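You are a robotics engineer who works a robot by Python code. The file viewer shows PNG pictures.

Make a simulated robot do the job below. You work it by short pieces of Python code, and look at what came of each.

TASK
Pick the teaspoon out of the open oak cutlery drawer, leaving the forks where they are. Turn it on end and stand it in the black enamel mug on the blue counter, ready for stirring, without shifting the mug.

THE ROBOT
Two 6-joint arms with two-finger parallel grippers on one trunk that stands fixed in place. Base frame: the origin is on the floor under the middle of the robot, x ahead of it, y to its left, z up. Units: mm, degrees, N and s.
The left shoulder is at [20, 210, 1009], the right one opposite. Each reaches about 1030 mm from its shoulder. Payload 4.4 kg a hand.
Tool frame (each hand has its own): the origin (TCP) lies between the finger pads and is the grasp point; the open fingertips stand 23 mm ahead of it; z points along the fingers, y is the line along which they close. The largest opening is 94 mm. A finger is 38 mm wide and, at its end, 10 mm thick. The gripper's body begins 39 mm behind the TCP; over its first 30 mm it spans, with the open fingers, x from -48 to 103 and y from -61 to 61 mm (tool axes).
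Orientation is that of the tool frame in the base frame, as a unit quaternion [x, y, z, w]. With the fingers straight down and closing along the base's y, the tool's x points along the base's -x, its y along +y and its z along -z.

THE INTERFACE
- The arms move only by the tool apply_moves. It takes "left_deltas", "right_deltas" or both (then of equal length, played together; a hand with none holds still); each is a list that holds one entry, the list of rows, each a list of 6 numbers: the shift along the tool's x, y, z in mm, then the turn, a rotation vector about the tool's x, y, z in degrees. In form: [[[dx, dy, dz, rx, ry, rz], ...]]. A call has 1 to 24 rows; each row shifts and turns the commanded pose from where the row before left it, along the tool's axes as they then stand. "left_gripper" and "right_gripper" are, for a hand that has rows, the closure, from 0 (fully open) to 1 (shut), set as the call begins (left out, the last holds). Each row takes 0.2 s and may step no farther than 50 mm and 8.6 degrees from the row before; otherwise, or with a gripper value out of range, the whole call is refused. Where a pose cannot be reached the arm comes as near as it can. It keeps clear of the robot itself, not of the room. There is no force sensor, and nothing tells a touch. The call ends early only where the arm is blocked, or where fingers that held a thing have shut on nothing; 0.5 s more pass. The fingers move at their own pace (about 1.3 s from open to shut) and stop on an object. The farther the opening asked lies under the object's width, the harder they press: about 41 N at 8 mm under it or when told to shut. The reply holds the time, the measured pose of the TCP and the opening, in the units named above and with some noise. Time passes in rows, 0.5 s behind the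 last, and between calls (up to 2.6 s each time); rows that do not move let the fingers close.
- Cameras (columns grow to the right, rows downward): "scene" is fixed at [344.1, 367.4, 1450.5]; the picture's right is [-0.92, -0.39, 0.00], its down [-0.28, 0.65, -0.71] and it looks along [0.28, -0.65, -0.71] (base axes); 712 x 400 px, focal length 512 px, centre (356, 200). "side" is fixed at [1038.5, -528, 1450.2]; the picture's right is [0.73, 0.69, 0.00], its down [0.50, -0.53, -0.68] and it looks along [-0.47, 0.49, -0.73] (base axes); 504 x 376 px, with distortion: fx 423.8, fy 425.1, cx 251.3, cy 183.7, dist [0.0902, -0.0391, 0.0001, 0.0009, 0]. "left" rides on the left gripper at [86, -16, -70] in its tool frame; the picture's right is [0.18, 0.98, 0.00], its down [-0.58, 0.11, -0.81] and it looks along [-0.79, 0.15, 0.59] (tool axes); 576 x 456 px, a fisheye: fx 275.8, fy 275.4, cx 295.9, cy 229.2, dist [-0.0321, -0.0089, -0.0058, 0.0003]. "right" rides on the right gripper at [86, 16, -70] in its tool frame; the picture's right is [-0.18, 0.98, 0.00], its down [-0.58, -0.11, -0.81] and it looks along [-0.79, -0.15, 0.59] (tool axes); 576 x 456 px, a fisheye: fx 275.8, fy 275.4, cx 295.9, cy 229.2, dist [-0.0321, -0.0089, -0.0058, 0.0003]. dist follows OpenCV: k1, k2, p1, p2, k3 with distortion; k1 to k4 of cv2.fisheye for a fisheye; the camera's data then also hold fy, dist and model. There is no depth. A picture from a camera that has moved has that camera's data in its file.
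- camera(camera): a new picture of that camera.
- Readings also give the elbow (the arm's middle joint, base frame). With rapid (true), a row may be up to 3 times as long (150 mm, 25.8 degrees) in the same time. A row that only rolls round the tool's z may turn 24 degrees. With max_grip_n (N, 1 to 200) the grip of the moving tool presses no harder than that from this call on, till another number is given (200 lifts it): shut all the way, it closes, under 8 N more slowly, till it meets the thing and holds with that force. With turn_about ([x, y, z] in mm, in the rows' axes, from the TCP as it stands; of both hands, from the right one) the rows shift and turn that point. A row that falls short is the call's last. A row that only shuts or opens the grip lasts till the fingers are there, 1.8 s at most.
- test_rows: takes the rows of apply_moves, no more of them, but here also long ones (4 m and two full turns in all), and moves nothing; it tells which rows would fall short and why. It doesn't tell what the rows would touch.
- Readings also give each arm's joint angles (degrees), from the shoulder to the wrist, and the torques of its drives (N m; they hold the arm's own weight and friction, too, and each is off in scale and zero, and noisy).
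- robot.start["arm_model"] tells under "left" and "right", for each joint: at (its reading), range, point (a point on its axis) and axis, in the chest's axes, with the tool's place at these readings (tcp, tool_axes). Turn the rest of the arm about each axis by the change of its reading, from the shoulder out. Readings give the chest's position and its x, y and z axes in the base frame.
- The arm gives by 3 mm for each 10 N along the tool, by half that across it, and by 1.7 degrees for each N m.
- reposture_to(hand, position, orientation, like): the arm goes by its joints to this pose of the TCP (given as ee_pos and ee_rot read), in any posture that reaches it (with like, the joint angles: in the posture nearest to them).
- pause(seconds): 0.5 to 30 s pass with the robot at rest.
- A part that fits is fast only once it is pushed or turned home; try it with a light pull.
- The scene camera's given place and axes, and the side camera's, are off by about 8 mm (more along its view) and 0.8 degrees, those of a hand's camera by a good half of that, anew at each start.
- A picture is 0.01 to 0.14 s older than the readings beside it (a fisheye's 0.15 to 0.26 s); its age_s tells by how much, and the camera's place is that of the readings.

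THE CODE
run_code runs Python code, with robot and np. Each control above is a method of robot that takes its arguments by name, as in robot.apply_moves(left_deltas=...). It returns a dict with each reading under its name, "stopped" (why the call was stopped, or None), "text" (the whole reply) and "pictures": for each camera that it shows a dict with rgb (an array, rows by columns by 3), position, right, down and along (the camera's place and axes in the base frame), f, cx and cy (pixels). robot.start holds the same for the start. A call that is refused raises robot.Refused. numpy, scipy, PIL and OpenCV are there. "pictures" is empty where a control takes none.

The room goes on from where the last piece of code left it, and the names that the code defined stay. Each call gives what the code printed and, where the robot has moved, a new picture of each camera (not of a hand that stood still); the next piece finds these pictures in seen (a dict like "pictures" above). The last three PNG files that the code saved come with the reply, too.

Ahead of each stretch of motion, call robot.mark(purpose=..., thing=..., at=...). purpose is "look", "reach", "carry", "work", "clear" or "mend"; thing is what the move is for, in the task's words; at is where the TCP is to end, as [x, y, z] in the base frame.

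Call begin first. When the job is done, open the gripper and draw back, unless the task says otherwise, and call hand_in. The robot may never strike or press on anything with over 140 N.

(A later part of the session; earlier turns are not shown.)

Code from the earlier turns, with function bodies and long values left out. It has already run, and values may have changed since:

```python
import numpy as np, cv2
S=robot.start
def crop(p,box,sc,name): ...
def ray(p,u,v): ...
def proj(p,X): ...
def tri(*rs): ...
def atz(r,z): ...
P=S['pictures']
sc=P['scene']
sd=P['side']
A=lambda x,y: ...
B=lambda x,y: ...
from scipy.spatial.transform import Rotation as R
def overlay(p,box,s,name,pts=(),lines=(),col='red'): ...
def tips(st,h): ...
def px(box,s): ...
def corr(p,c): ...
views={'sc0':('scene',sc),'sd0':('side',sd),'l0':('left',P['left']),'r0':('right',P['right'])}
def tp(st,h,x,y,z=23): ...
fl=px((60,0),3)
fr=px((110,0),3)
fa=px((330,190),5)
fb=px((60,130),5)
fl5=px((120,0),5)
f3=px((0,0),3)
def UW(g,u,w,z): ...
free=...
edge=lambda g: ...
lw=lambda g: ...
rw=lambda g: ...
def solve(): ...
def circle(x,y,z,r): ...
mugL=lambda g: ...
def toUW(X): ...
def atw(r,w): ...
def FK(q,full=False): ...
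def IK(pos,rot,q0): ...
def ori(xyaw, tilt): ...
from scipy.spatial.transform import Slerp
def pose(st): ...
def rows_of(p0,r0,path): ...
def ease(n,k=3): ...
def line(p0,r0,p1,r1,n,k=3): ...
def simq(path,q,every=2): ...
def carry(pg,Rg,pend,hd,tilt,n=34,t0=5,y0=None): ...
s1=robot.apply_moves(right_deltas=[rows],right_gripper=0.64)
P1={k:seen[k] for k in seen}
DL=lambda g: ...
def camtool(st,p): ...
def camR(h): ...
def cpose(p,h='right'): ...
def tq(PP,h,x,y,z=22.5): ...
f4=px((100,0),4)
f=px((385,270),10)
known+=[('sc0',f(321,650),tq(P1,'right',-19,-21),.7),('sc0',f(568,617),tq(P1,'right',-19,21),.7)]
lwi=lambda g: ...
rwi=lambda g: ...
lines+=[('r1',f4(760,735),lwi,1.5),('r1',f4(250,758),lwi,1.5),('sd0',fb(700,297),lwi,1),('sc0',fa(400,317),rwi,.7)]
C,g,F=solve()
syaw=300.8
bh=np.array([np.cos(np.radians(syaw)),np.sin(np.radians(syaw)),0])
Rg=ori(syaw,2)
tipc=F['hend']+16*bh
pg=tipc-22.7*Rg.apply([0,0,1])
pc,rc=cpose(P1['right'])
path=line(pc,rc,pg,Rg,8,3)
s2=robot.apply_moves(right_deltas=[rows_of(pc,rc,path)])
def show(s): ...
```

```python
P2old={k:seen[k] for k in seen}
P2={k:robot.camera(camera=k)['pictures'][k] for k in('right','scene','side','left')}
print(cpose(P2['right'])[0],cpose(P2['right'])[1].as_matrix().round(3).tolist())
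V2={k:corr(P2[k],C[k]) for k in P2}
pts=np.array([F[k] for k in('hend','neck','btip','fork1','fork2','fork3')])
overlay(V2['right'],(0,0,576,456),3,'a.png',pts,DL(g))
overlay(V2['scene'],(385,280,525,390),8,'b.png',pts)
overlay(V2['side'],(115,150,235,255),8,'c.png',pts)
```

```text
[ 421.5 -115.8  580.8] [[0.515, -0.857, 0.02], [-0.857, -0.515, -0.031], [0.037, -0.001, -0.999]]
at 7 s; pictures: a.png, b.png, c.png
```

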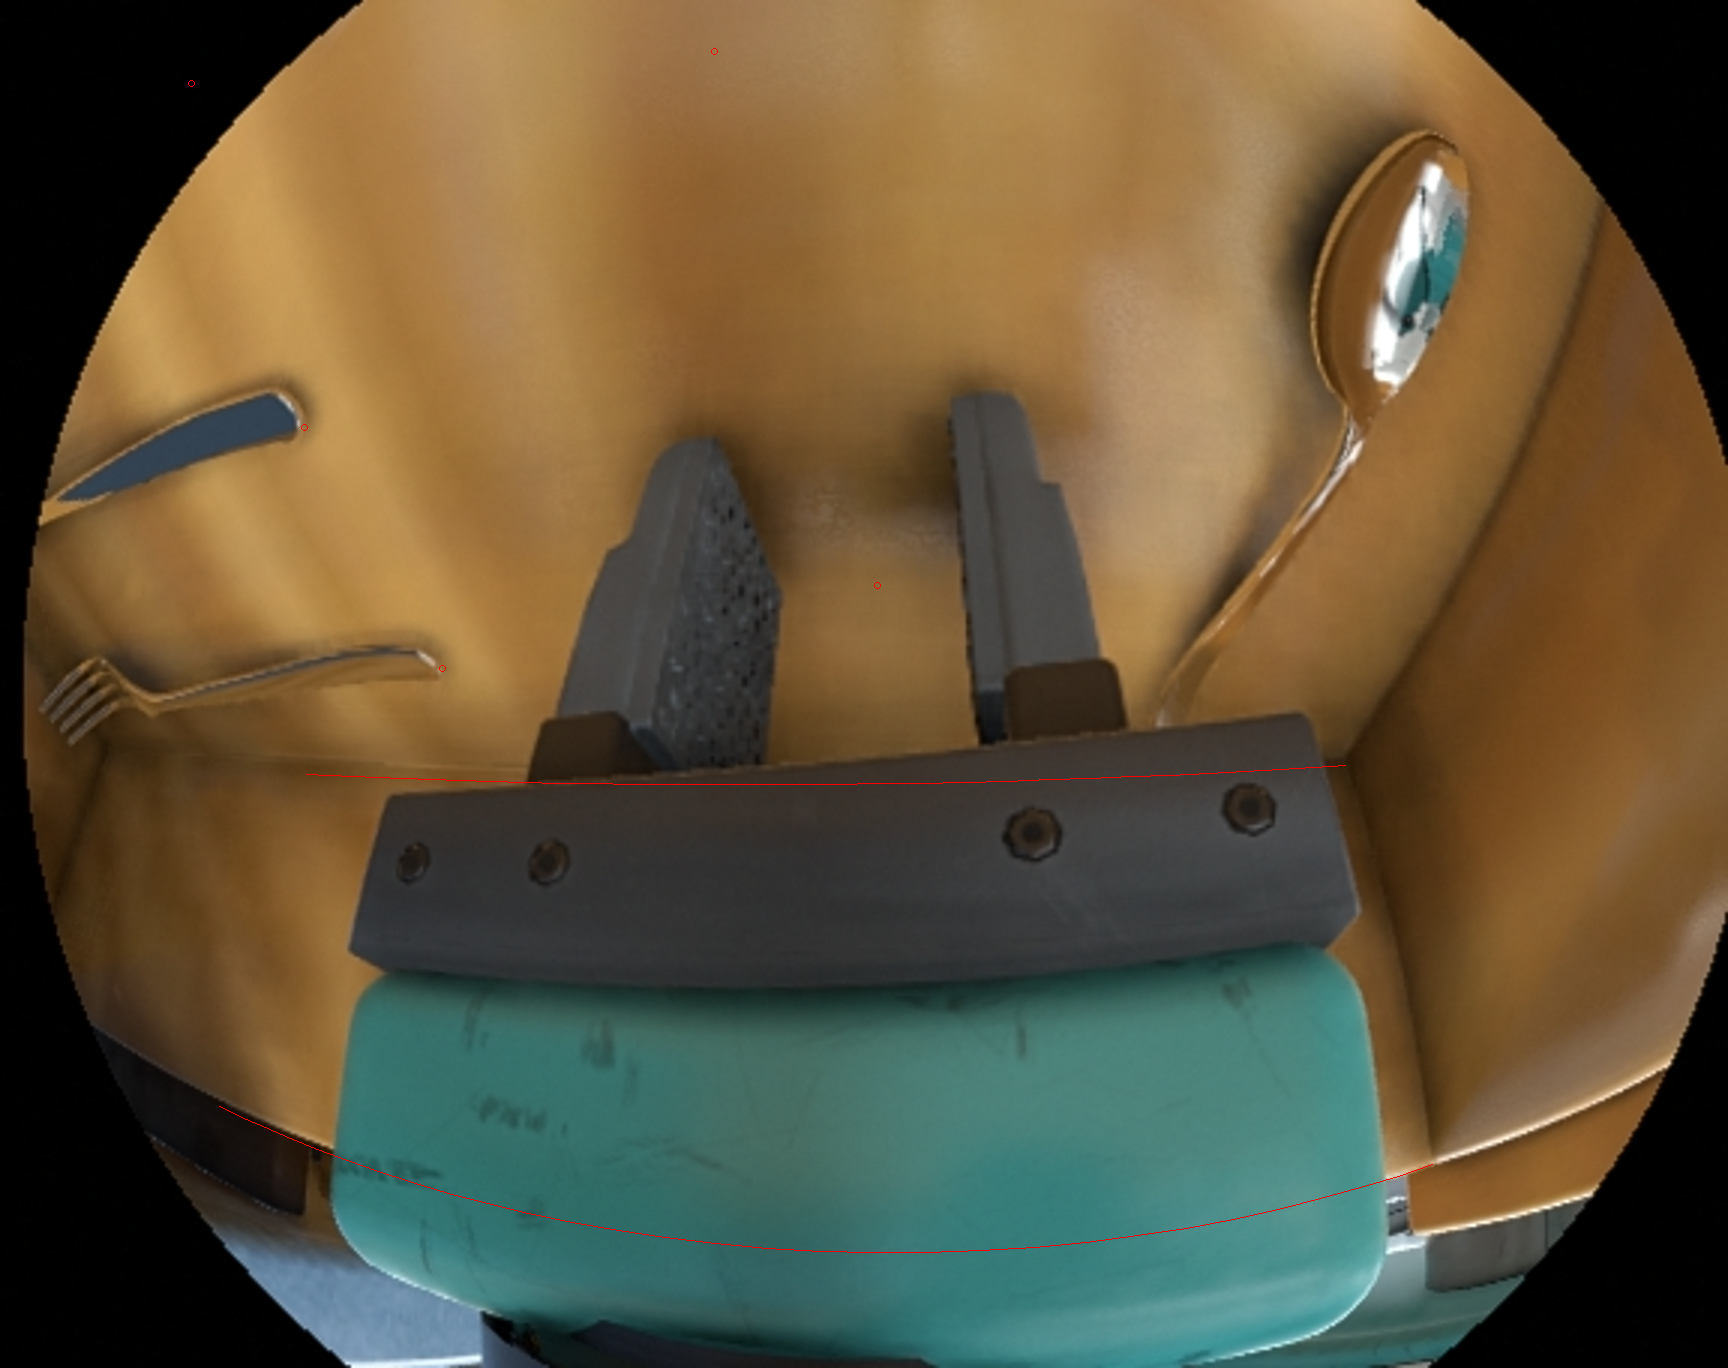

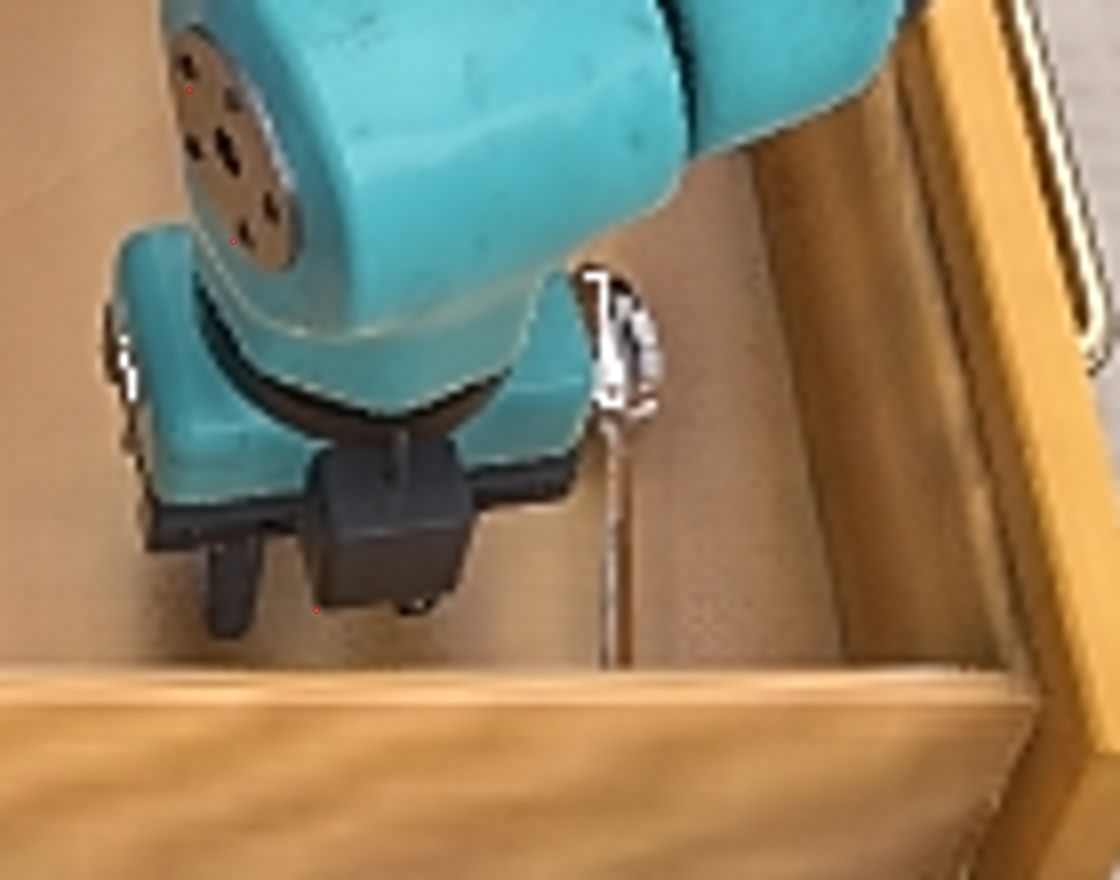

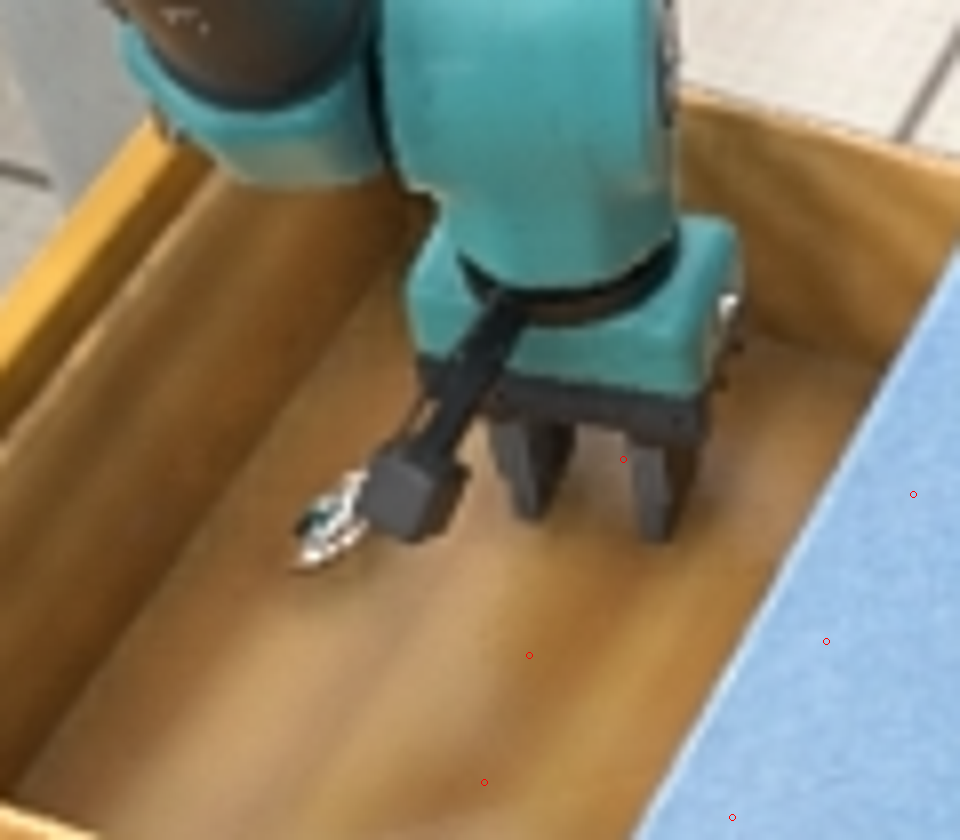

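```python
views['r2']=('right',P2['right']);f8=px((385,280),8);f8s=px((115,150),8)
free['fork2'].append(('r2',f3(300,407)));free['fork3'].append(('r2',f3(436,660)))
free['flc']=[('r1',f4(1290,742)),('sd0',fb(527,254)),('r2',f3(1348,762))]
free['ftc']=[('r1',f4(1432,1125)),('r2',f3(1436,1160)),('sd0',fb(499,110))]
free['btip2']=[('r2',f3(1440,132)),('sc0',f8(592,262)),('sd0',f8s(296,572))]
free['neck2']=[('r2',f3(1358,425)),('sc0',f8(617,425))]
known+=[('sd0',f8s(530,522),tq(P2,'right',19,21),.7),('sd0',f8s(655,544),tq(P2,'right',19,-21),.7),('sc0',f8(228,639),tq(P2,'right',-19,-21),.7),('sc0',f8(417,615),tq(P2,'right',-19,21),.7)]
lines+=[('r2',f3(300,769),lwi,1.5),('r2',f3(1335,764),lwi,1.5)]
C,g,F=solve()
for k in('btip2','neck2','flc','ftc','pli'):print(k,toUW(F[k]))
V2={k:corr(P2[k],C[k]) for k in P2}
# handle profile: hand-camera rays cut with the plane seen by the scene camera
o,d1=ray(V2['scene'],*f8(617,430));_,d2=ray(V2['scene'],*f8(616,660));n=np.cross(d1,d2)
for a in[(1358,425),(1345,462),(1315,505),(1275,560),(1240,610),(1205,655),(1182,688),(1168,720)]:
    o2,d=ray(V2['right'],*f3(*a));X=o2+d*((o-o2)@n)/(d@n);print(a,X,toUW(X))
overlay(V2['right'],(360,30,510,260),6,'a.png')
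overlay(V2['left'],(120,0,380,130),5,'b.png')
```

```text
scene [-2.71, 8.06, 13.02, -0.57, 0.04, 0.6]
side [2.56, 0.87, -2.94, -0.13, -0.13, 0.48]
left [-1.62, 0.07, -0.98, -0.09, 0.15, -0.03]
right [5.04, 5.72, -2.63, 0.12, 0.11, 0.04]
{'yaw': (np.float64(22.6), np.float64(0.2)), 'cu': (np.float64(481.5), np.float64(1.8)), 'cz': (np.float64(740.1), np.float64(2.1)), 'wl': (np.float64(-178.1), np.float64(1.8)), 'wr': (np.float64(-503.9), np.float64(1.8)), 'dz': (np.float64(664.3), np.float64(1.5)), 'uf': (np.float64(216.8), np.float64(2.1)), 'fz': (np.float64(555.9), np.float64(1.5)), 'mx': (np.float64(928.1), np.float64(1.2)), 'my': (np.float64(-168.6), np.float64(1.3)), 'mr': (np.float64(55.2), np.float64(0.4)), 'mz': (np.float64(837.6), np.float64(1.3)), 'mb': (np.float64(48.8), np.float64(1.3))}
hend [ 413.5 -102.1  558.5] [0.9 1.  1.9]
btip [ 485.4 -221.7  565.9] [1.3 1.4 2.3]
neck [ 460.3 -181.7  569.3] [0.9 1.4 3. ]
pr [ 383.  -407.8  683.6] [1.4 1.5 2. ]
pl [242.7 -70.4 685.2] [1.3 1.5 2.3]
pli [256.7 -64.  685. ] [1.2 1.5 2.3]
pri [ 396.7 -404.1  681.8] [1.6 1.6 2.1]
fork1 [ 548.2 -175.8  559.9] [1.6 2.1 4.1]
fork2 [ 521.6 -109.8  556.3] [1.1 1.1 1.6]
seam [ 731.3 -504.2  734.8] [8.1 8.1 9. ]
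fork3 [496.7 -43.8 553.9] [1.3 2.3 2.2]
flc [273.  -84.6 553.6] [4.2 2.9 3.5]
ftc [273.6 -84.  663.1] [2.3 1.8 1.4]
btip2 [ 378.8 -213.2  565.1] [1.3 1.  2.1]
neck2 [ 362.9 -168.4  567.4] [1.5 0.9 1.7]
big [('kr0', array([-0.4,  2. ])), ('fork2r1', array([-0.4, -2.4])), ('csc0rim', array([-2.6]))]
btip2 [ 268.  -342.2  565.1]
neck2 [ 270.5 -294.8  567.4]
flc [ 219.6 -182.9  553.6]
ftc [ 220.5 -182.6  663.1]
pli [ 212.5 -157.6  685. ]
(1358, 425) [ 360.7 -167.4  564.6] [ 268.9 -293.   564.6]
(1345, 462) [ 359.4 -161.4  566.1] [ 270.  -286.9  566.1]
(1315, 505) [ 356.5 -151.2  564. ] [ 271.2 -276.4  564. ]
(1275, 560) [ 352.3 -136.4  560.9] [ 273.  -261.1  560.9]
(1240, 610) [ 348.2 -121.7  558.6] [ 274.9 -246.   558.6]
(1205, 655) [ 343.6 -105.4  555.2] [ 276.9 -229.2  555.2]
(1182, 688) [340.3 -93.1 553.7] [ 278.5 -216.5  553.7]
(1168, 720) [338.3 -84.3 555.7] [ 280.1 -207.7  555.7]
at 7 s; pictures: a.png, b.png
```

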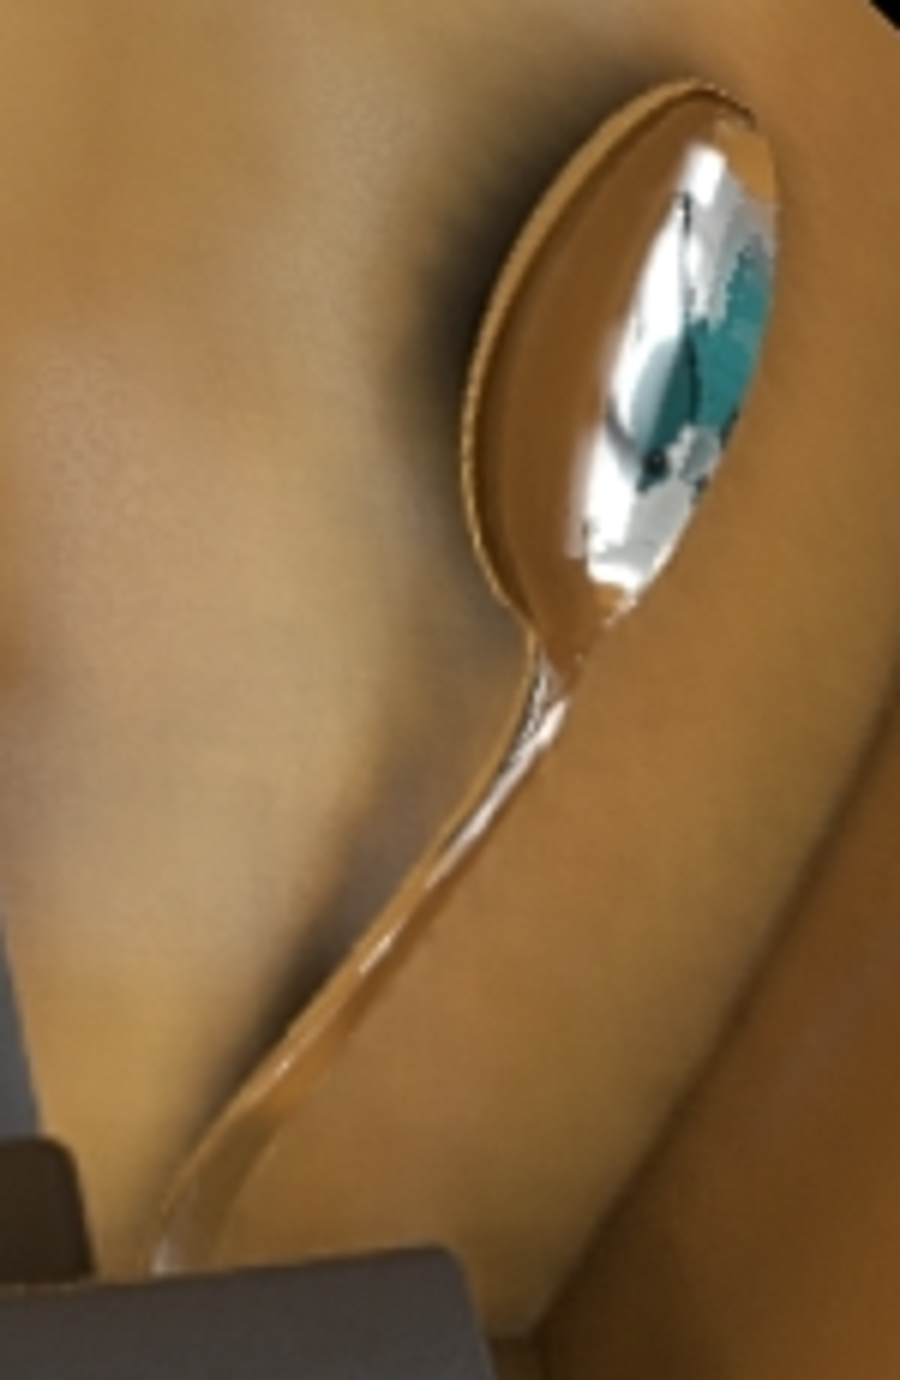

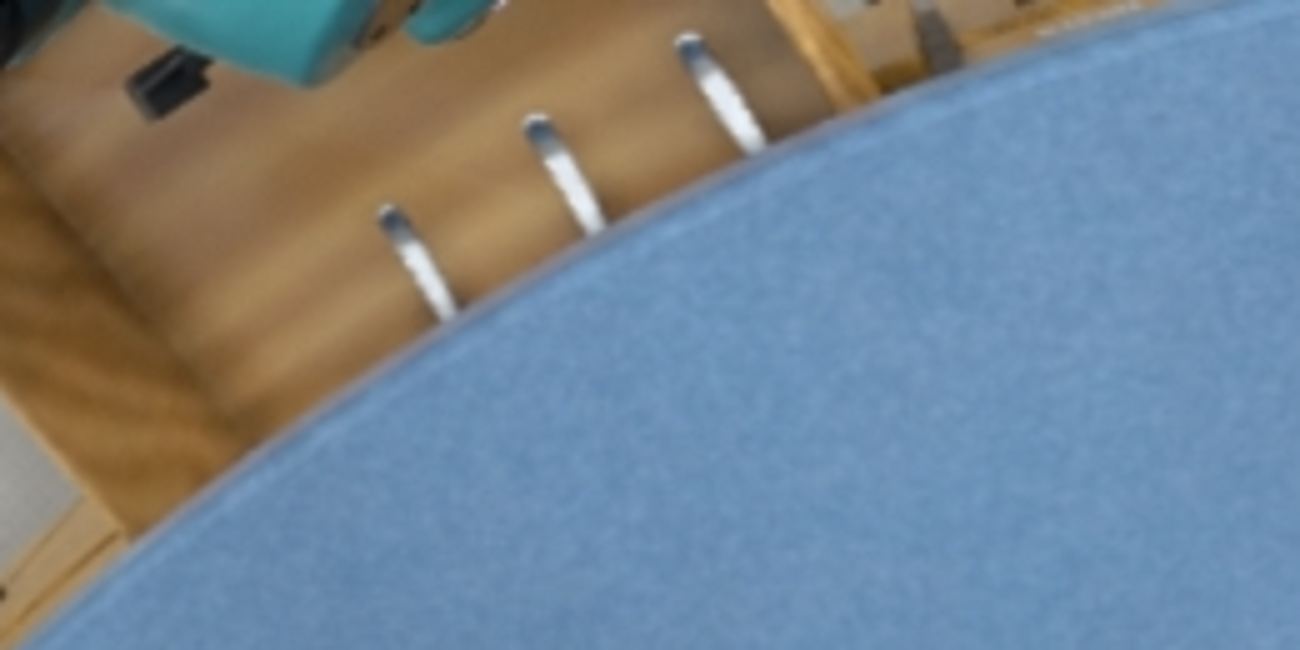

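```python
def tray(cam,PP,h,uv):
    t,r=cpose(PP[h],h);o,d=ray(corr(PP[cam],C[cam]),*uv);return r.inv().apply(o-t),r.inv().apply(d)
s0r=lambda a:tray('side',P,'right',px((40,110),7)(*a));s0l=lambda a:tray('side',P,'left',px((200,0),8)(*a))
c0l=lambda a:tray('scene',P,'left',px((250,40),5)(*a));c1=lambda a:tray('scene',P1,'right',px((385,270),10)(*a))
s1r=lambda a:tray('side',P1,'right',px((145,150),10)(*a));h2=lambda a:tray('right',P2,'right',f3(*a))
print('box bot -y',tri(s0r((437,352)),c1((455,617)),s0l((525,166))))
print('box bot +y',tri(s0r((577,300)),c1((637,590)),s0l((632,132))))
print('box top -y',tri(s0r((397,262)),c1((468,520))))
print('box top +y',tri(s0r((545,207)),c1((660,490))))
print('rail -x -y',tri(s0r((272,383)),c1((215,540)),s0l((347,198))))
print('rail +x +y',tri(c0l((299,836)),h2((1308,712))))
print('rail +x -y',tri(s1r((535,290)),h2((387,797))))
def boxL(x0,x1,y0,y1,z0,z1):
    L=[[(x0,y0,z),(x1,y0,z),(x1,y1,z),(x0,y1,z),(x0,y0,z)] for z in(z0,z1)]+[[(x,y,z0),(x,y,z1)] for x in(x0,x1) for y in(y0,y1)]
    return [np.array(l,float) for l in L]
def handL(h):
    cc=np.array([86,16 if h=='right' else -16,-70])
    L=boxL(-48,-22,-17,17,-42,-74)+boxL(-23,23,-51,51,-39,-54)+boxL(-27,27,-53,53,-54,-84)+[circle(0,0,-98,38)]
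    return L+[cc+l@camR(h).T for l in boxL(-12,12,-12,12,-28,-4)]
def W(PP,h): t,r=cpose(PP[h],h);return [t+r.apply(l) for l in handL(h)]
overlay(corr(sc,C['scene']),(250,40,500,260),5,'a.png',lines=W(P,'left')+W(P,'right'))
overlay(corr(sd,C['side']),(10,0,320,210),4,'b.png',lines=W(P,'left')+W(P,'right'))
overlay(corr(P2['side'],C['side']),(115,120,235,240),8,'c.png',lines=W(P2,'right'))
```

```text
box bot -y (array([-46.1, -14.4, -46.5]), [1.0, 0.7, 0.6])
box bot +y (array([-44.6,  15.8, -44.9]), [0.5, 0.7, 0.2])
box top -y (array([-40.5, -14.5, -68.6]), [1.5, 1.5])
box top +y (array([-39.2,  17. , -67.5]), [1.3, 1.3])
rail -x -y (array([-24.2, -46.2, -37.7]), [1.4, 1.1, 1.0])
rail +x +y (array([ 25.7,  46.1, -40.4]), [0.3, 0.3])
rail +x -y (array([ 26.8, -43. , -42.7]), [2.0, 2.0])
at 7 s; pictures: a.png, b.png, c.png
```

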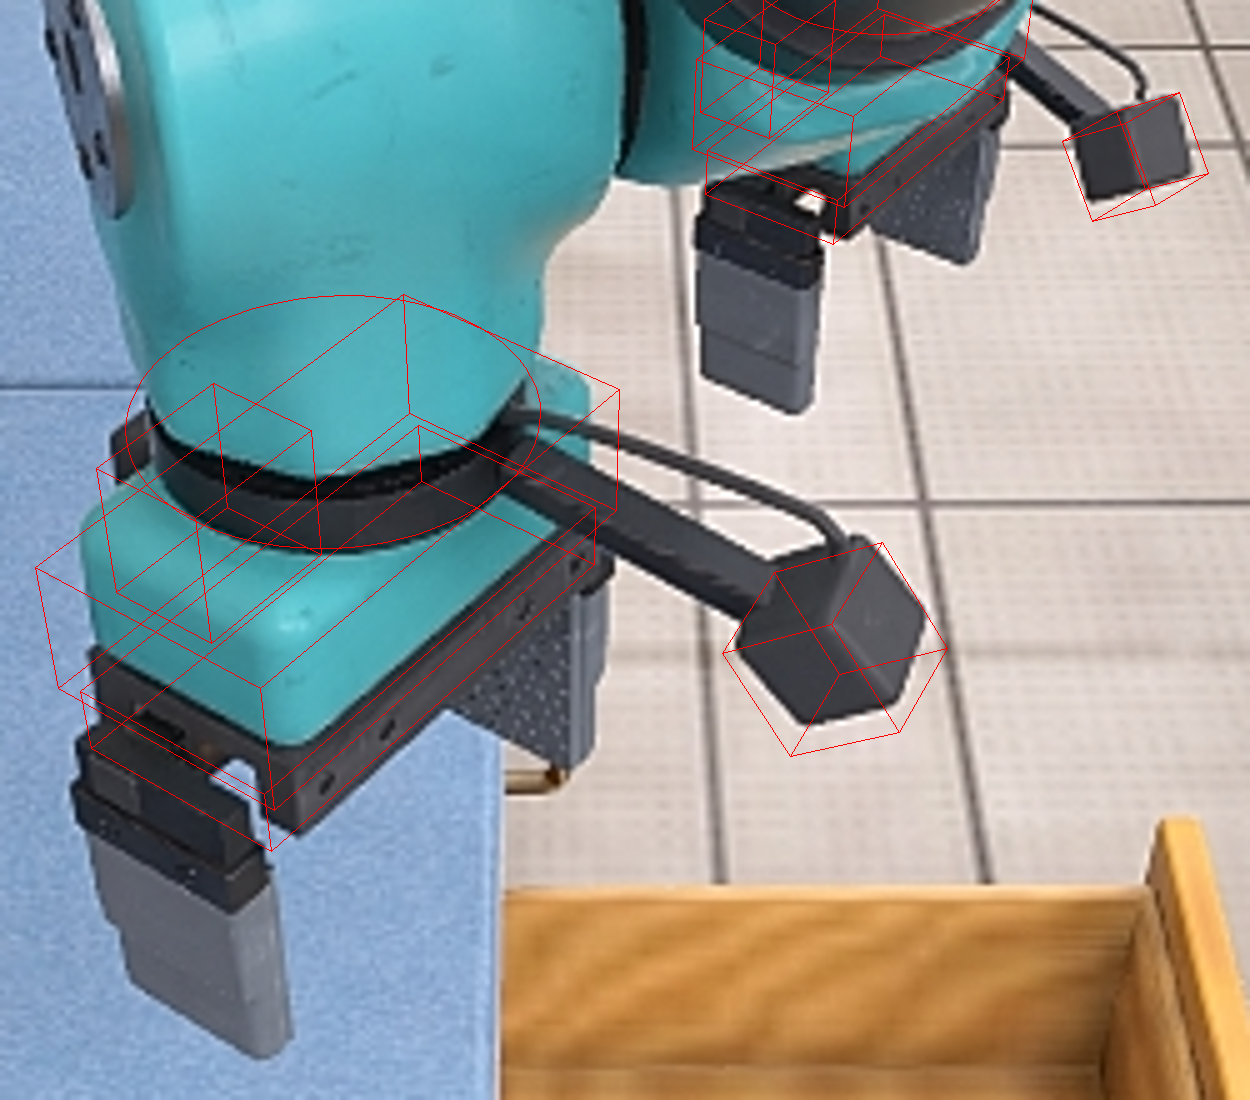

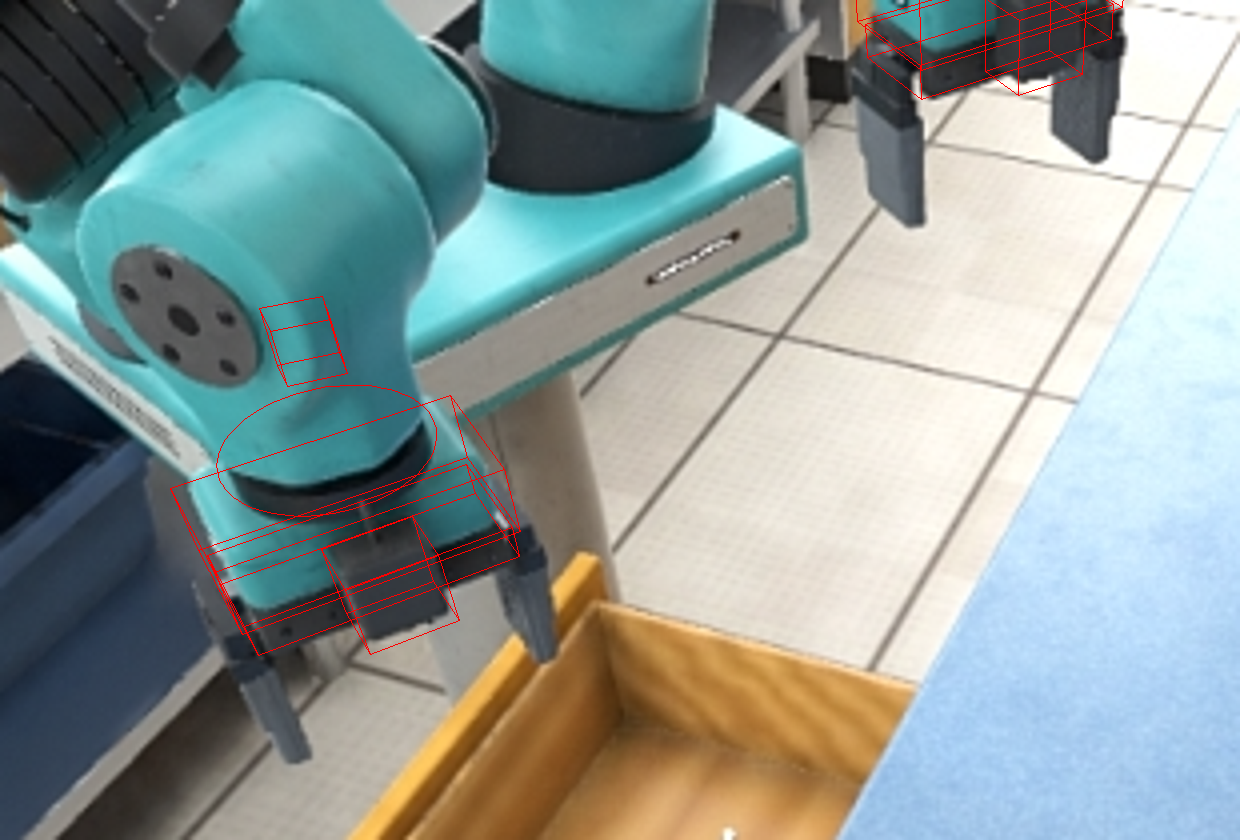

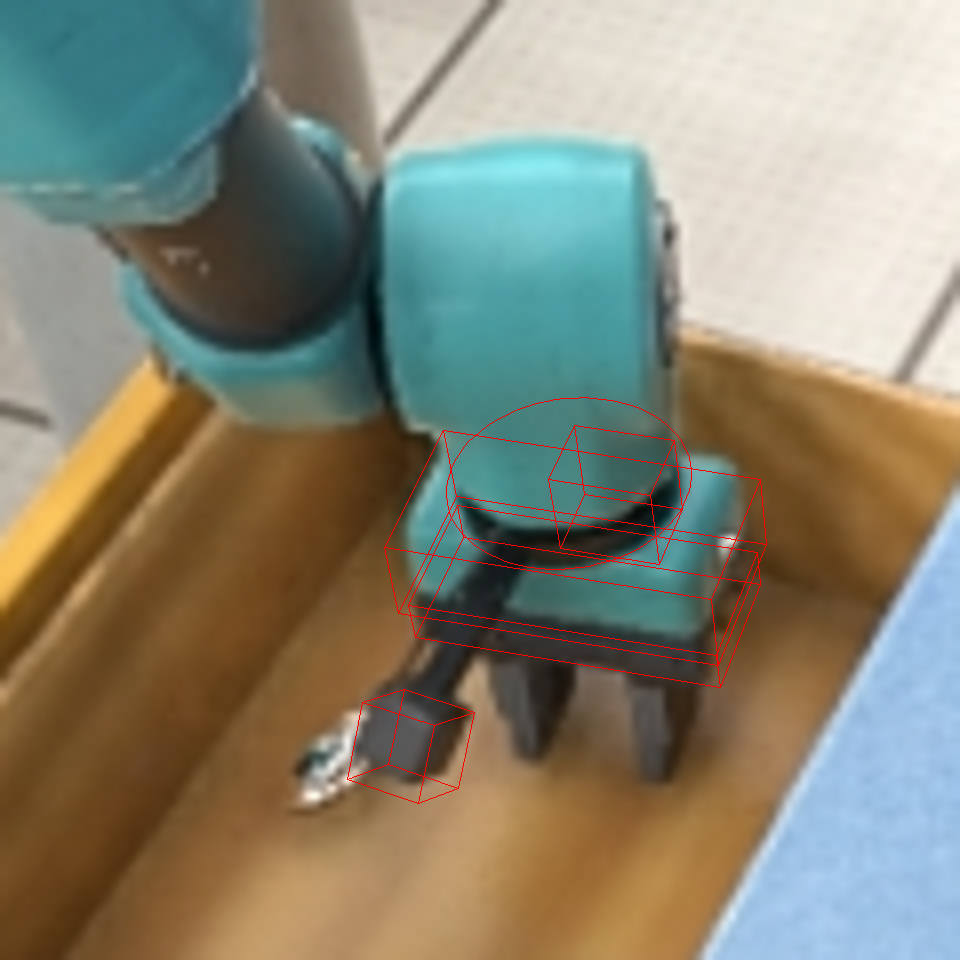

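```python
syaw=270+g['yaw']-5.6;bh=np.array([np.cos(np.radians(syaw)),np.sin(np.radians(syaw)),0])
Rg=ori(syaw,-5)*R.from_euler('x',-1,degrees=True)
def boxP(x0,x1,y0,y1,z0,z1,st=4):
    gs=[np.linspace(a,b,int(abs(b-a)/st)+2) for a,b in((x0,x1),(y0,y1),(z0,z1))]
    return np.stack(np.meshgrid(*gs),-1).reshape(-1,3)
def handP(w):
    stalk=np.linspace([30,6,-92],[95,18,-78],20)
    return dict(box=np.vstack([boxP(-48,-25,-16,16,-44,-48),boxP(-43,-25,-16,16,-39,-70)]),body=boxP(-26,26,-48,48,-39,-84),
      cam=np.vstack([np.array([86,16,-70])+boxP(-13,13,-13,13,-28,-2)@camR('right').T]+[stalk+o for o in([0,0,6],[0,6,0],[0,-6,0])]),
      fing=np.vstack([boxP(-19,19,s*w/2,s*(w/2+t),z0,z1,2) for s in(-1,1) for t,z0,z1 in((10,23,5),(14,5,-39))]),
      wrist=np.vstack([circle(0,0,z,r) for z,r in((-90,36),(-110,38),(-140,44),(-177,50),(-215,44))]))
def drawer_clear(p,r,w):
    X=np.vstack(list(handP(w).values()));X=p+r.apply(X);U=X@UW(g,1,0,0);Wd=X@UW(g,0,1,0)
    a=X[:,2]<667;b=X[:,2]<688
    return np.array([(-185.3-Wd[a]).min() if a.any() else 99,(U[b]-221).min() if b.any() else 99,X[:,2].min()])
tipc=UW(g,277.5,-232.5,556.5);pg=tipc-22.7*Rg.apply([0,0,1])
print('grasp',pg,drawer_clear(pg,Rg,28),toUW(Rg.apply([0,0,1])*100))
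pre=pg+UW(g,1.5,-2,20)
pc,rc=cpose(P2['right'])
n=10;ss=ease(n,2);sl=Slerp([0,1],R.concatenate([rc,Rg]))
c1_=pc+[0,0,38];c2_=pre+UW(g,12,-8,16)
path=[((1-s)**3*pc+3*s*(1-s)**2*c1_+3*s*s*(1-s)*c2_+s**3*pre,sl(min(s*1.25,1))) for s in ss]
for p,r in path: print(toUW(p),drawer_clear(p,r,32))
q=simq(path,s2['right_joint angles'],3);simq([(pg,Rg)],q)
rows=rows_of(pc,rc,path);print(robot.test_rows(right_deltas=[rows])['text'])
```

```text
grasp [ 346.4 -110.   579.1] [  4.    6.7 554.1] [ -0.9   8.8 -99.6]
[ 344.6 -268.5  585.3] [ 32.1  72.1 561.8]
[ 342.5 -267.6  593.1] [ 32.   70.8 569.8]
[ 336.3 -264.8  601.9] [ 30.5  65.6 578.8]
[ 327.2 -260.6  607.5] [ 27.8  57.6 584. ]
[ 316.5 -255.6  610.2] [ 24.1  47.6 586.3]
[ 305.2 -250.2  610.4] [ 19.   35.5 586. ]
[ 294.5 -244.9  608.3] [ 14.2  23.9 583.5]
[ 285.5 -240.2  604.5] [  9.7  14.5 579.5]
[ 280.9 -237.6  601. ] [  7.1  10.  576. ]
[ 279.2 -236.5  599.1] [  6.    8.2 574.1]
0 [ 421.2 -115.8  585.3] [   6.5   71.4    0.   131.2 -138.5   33.2   15.9] 0.0 [ 473.4 -295.8 1094.8]
3 [ 402.2 -115.1  607.5] [   6.9   68.7    0.   134.9 -141.1   31.2   23.9] 0.0 [ 467.4 -305.6 1113.9]
6 [ 365.9 -113.1  608.3] [   9.5   69.6    0.   138.3 -148.7   32.3   35.7] 0.0 [ 466.5 -322.6 1100. ]
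9 [ 348.6 -111.3  599.1] [  10.8   71.7    0.   139.2 -151.7   34.8   38.7] 0.0 [ 468.9 -326.7 1080.8]
0 [ 346.4 -110.   579.1] [  11.9   74.5    0.   137.5 -152.5   36.    38.6] 0.0 [ 471.6 -328.4 1056.9]
every row is in reach
at 7 s; pictures: scene, side
```

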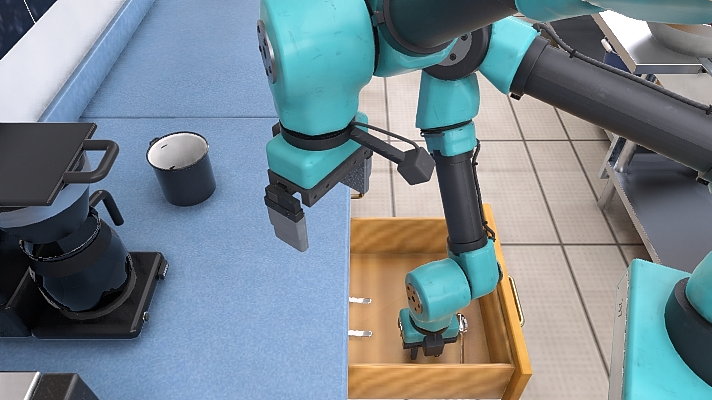

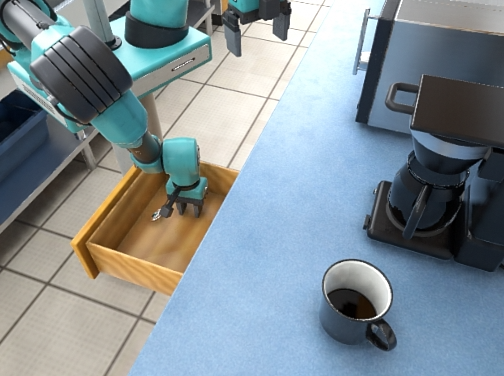

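```python
robot.mark(purpose='mend',thing='teaspoon',at=[float(v) for v in pg])
s3=robot.apply_moves(right_deltas=[rows],right_gripper=0.72);show(s3)
P3={k:robot.camera(camera=k)['pictures'][k] for k in('right','scene','side')}
print(cpose(P3['right'])[0],pre)
V3={k:corr(P3[k],C[k]) for k in P3}
pts=np.array([F['btip2'],F['neck2'],UW(g,280.5,-202.7,558),tipc])
overlay(V3['right'],(170,0,420,280),5,'a.png',pts,DL(g))
overlay(V3['scene'],(405,280,545,390),8,'b.png',pts)
overlay(V3['side'],(105,130,225,235),8,'c.png',np.vstack([pts,[tq(P3,'right',19,y) for y in(-17,17)]]))
```

```text
{'stopped': None, 't': 9.3, 'right_ee_pos': [348.6, -110.8, 598.7], 'right_ee_rot': [0.804, -0.594, -0.039, -0.02], 'right_grip_width': 26.6, 'right_joint angles': [10.7, 71.7, 0.0, 139.4, -151.7, 35.1, 38.7], 'right_joint torques': [-6.92, -25.09, 1.8, 2.3, -1.18, -0.05, 0.3], 'right_elbow': [468.1, -324.2, 1077.8], "right joints allow a turn about the tool's z of": [130.0, -210.0]}
[ 348.2 -110.2  600. ] [ 348.6 -111.3  599.1]
at 9 s; pictures: scene, right, side, a.png, b.png, c.png
```

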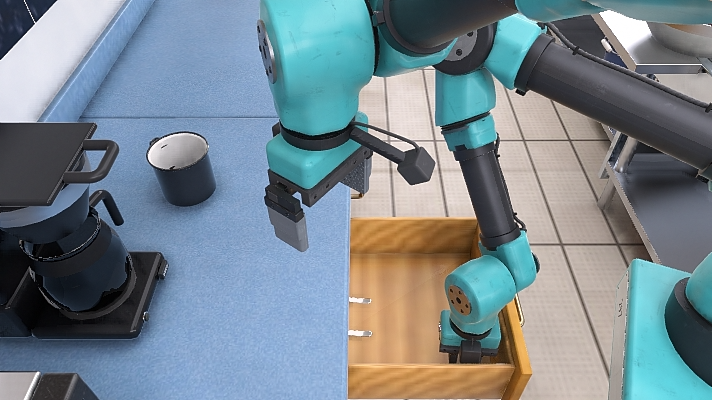

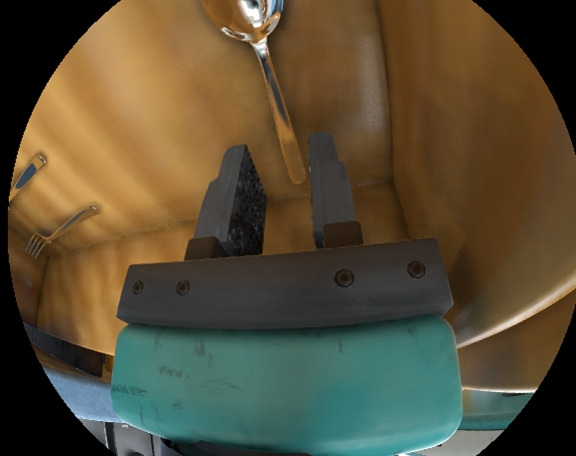

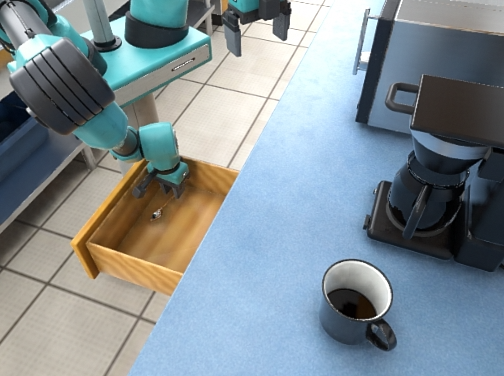

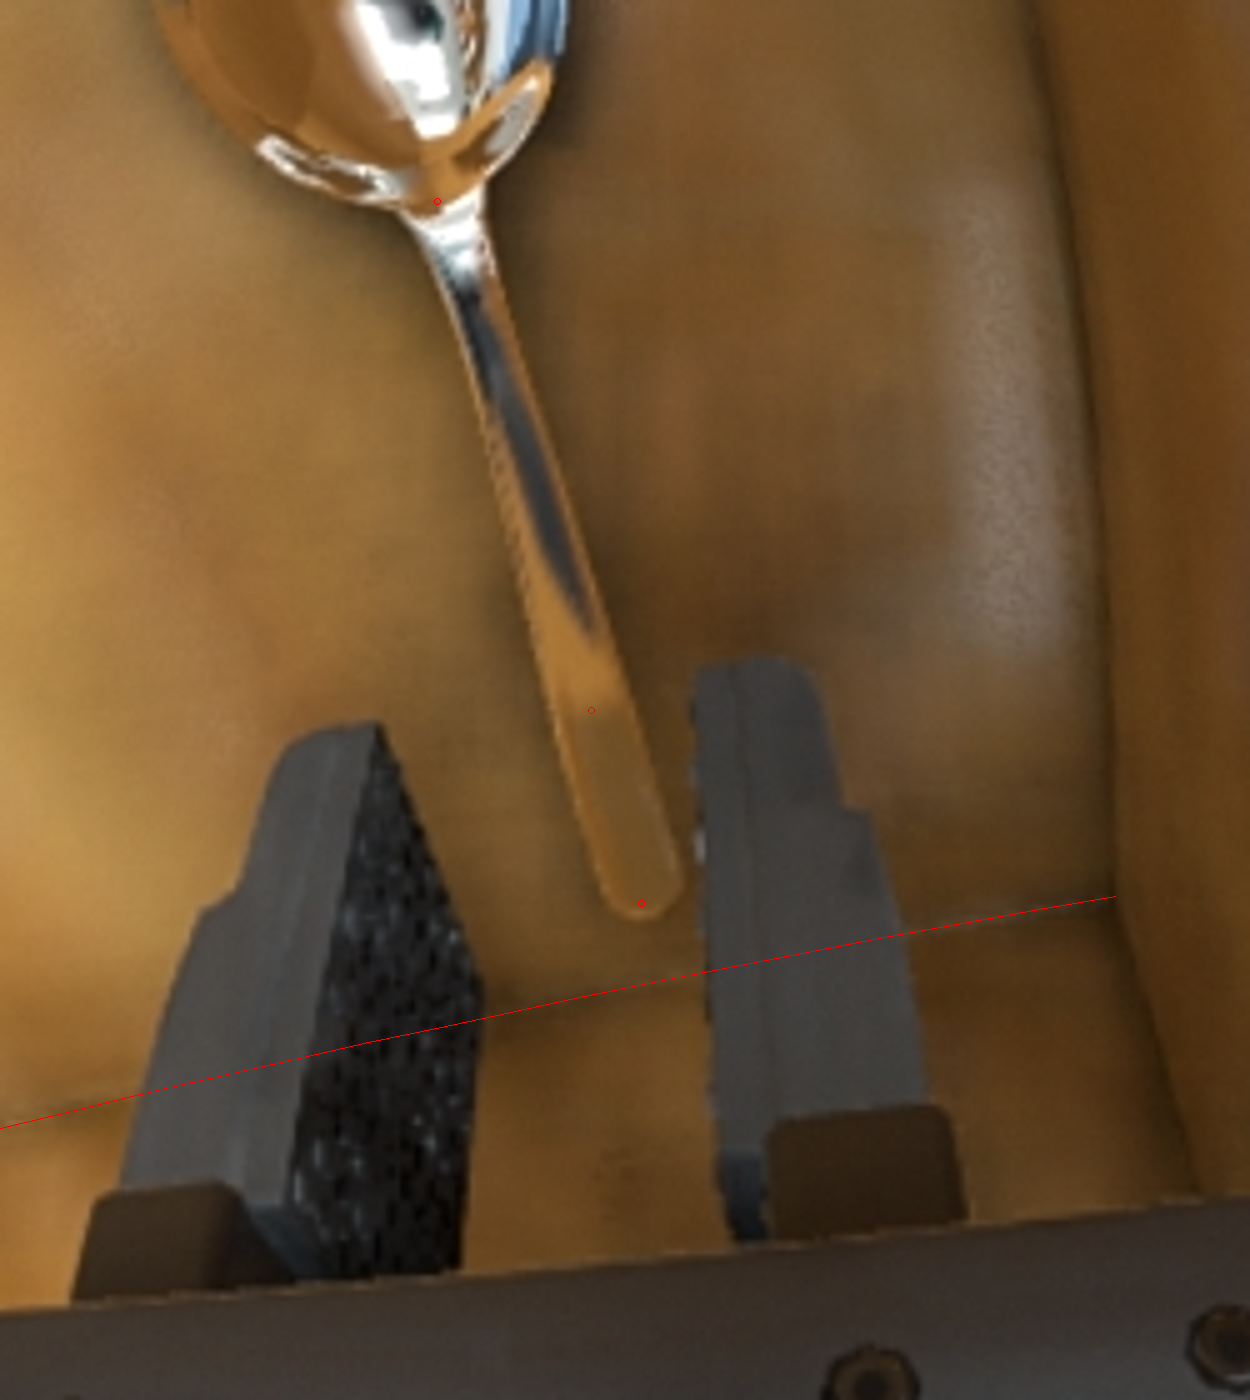

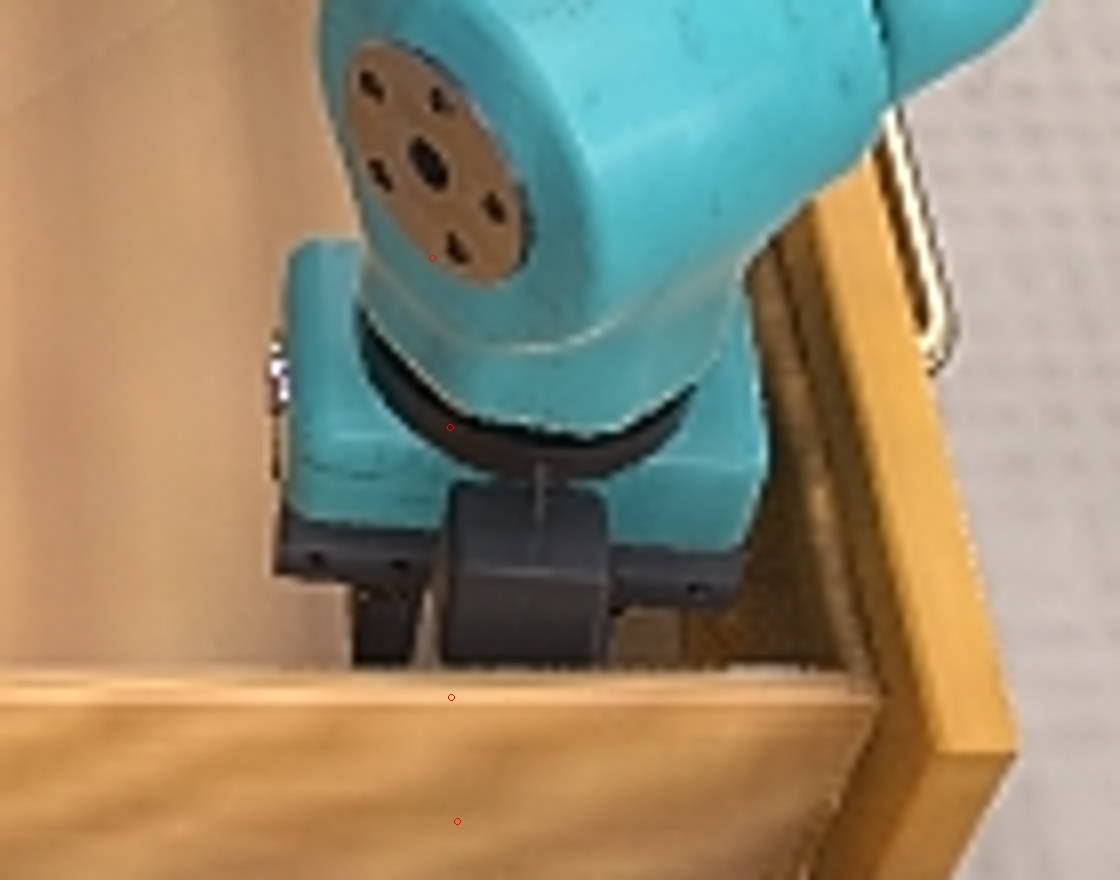

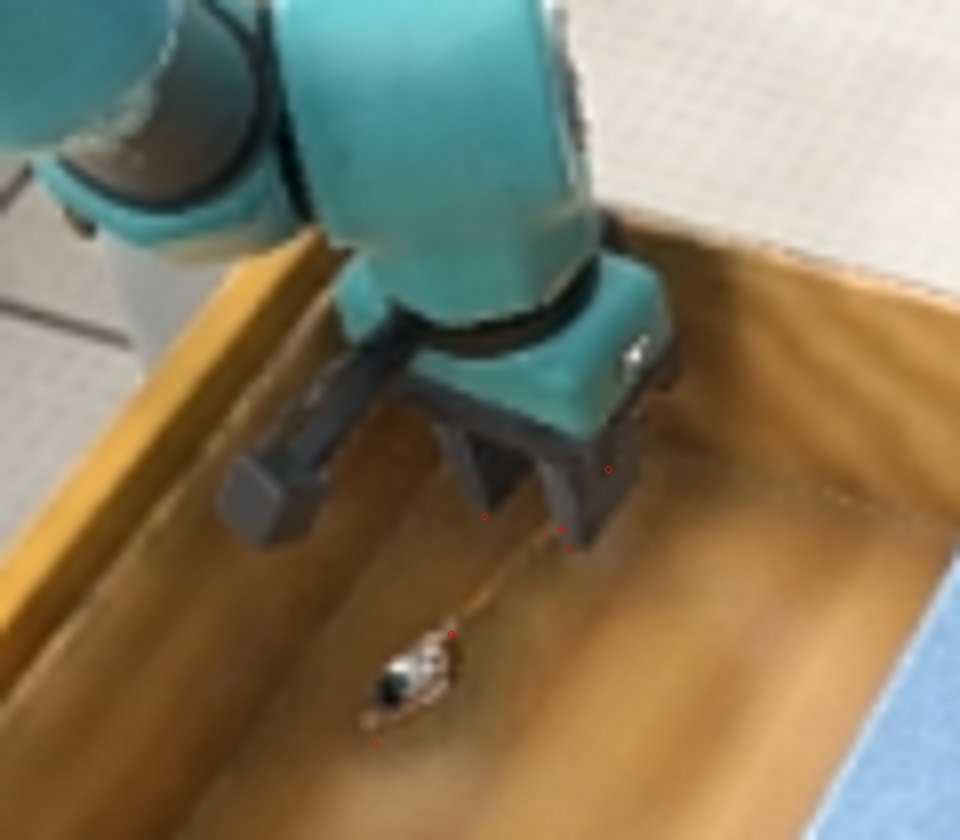

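```python
f5=px((170,0),5)
def plane(p,a,b): o,d1=ray(p,*a);_,d2=ray(p,*b);return o,np.cross(d1,d2)
def cut(r,pl): o,n=pl;o2,d=r;return o2+d*((o-o2)@n)/(d@n)
pl=plane(V3['right'],f5(1115,880),f5(1060,150))
for a in[(1348,762),(1470,590),(1555,380)]: print('floor edge',toUW(cut(ray(V2['right'],*f3(*a)),pl)))
print('corner',toUW(tri(ray(V3['right'],*f5(1115,900)),ray(V2['right'],*f3(1348,762)),ray(corr(P1['right'],C['right']),*f4(1290,742)))[0]))
pl=plane(V3['right'],f5(465,265),f5(640,880))
for a in[(1358,425),(1345,462),(1315,505),(1275,560),(1240,610),(1205,655),(1182,688),(1168,720)]: print('handle',toUW(cut(ray(V2['right'],*f3(*a)),pl)))
print('end',toUW(atz(ray(V3['right'],*f5(645,921)),557.5)))
overlay(V2['right'],(420,50,560,270),6,'a.png',lines=[np.array([UW(g,222,w,z) for w in np.linspace(-185,-350,30)]) for z in(550,560)])
overlay(V3['right'],(330,0,450,220),6,'b.png',lines=[np.array([UW(g,u,w,555) for w in np.linspace(-185,-350,30)]) for u in(217,227)])
```

```text
floor edge [ 221.9 -185.4  555.2]
floor edge [ 223.1 -255.5  560.7]
floor edge [ 221.8 -304.8  556.3]
corner [ 221.3 -184.5  555.7]
handle [ 270.1 -294.1  566.4]
handle [ 270.6 -287.5  567. ]
handle [ 271.9 -277.2  565. ]
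handle [ 273.7 -262.2  562.1]
handle [ 275.5 -247.1  559.6]
handle [ 277.6 -230.6  556.4]
handle [ 279.  -217.7  554.7]
handle [ 279.9 -207.2  555.4]
end [ 281.1 -199.   557.5]
at 9 s; pictures: a.png, b.png
```

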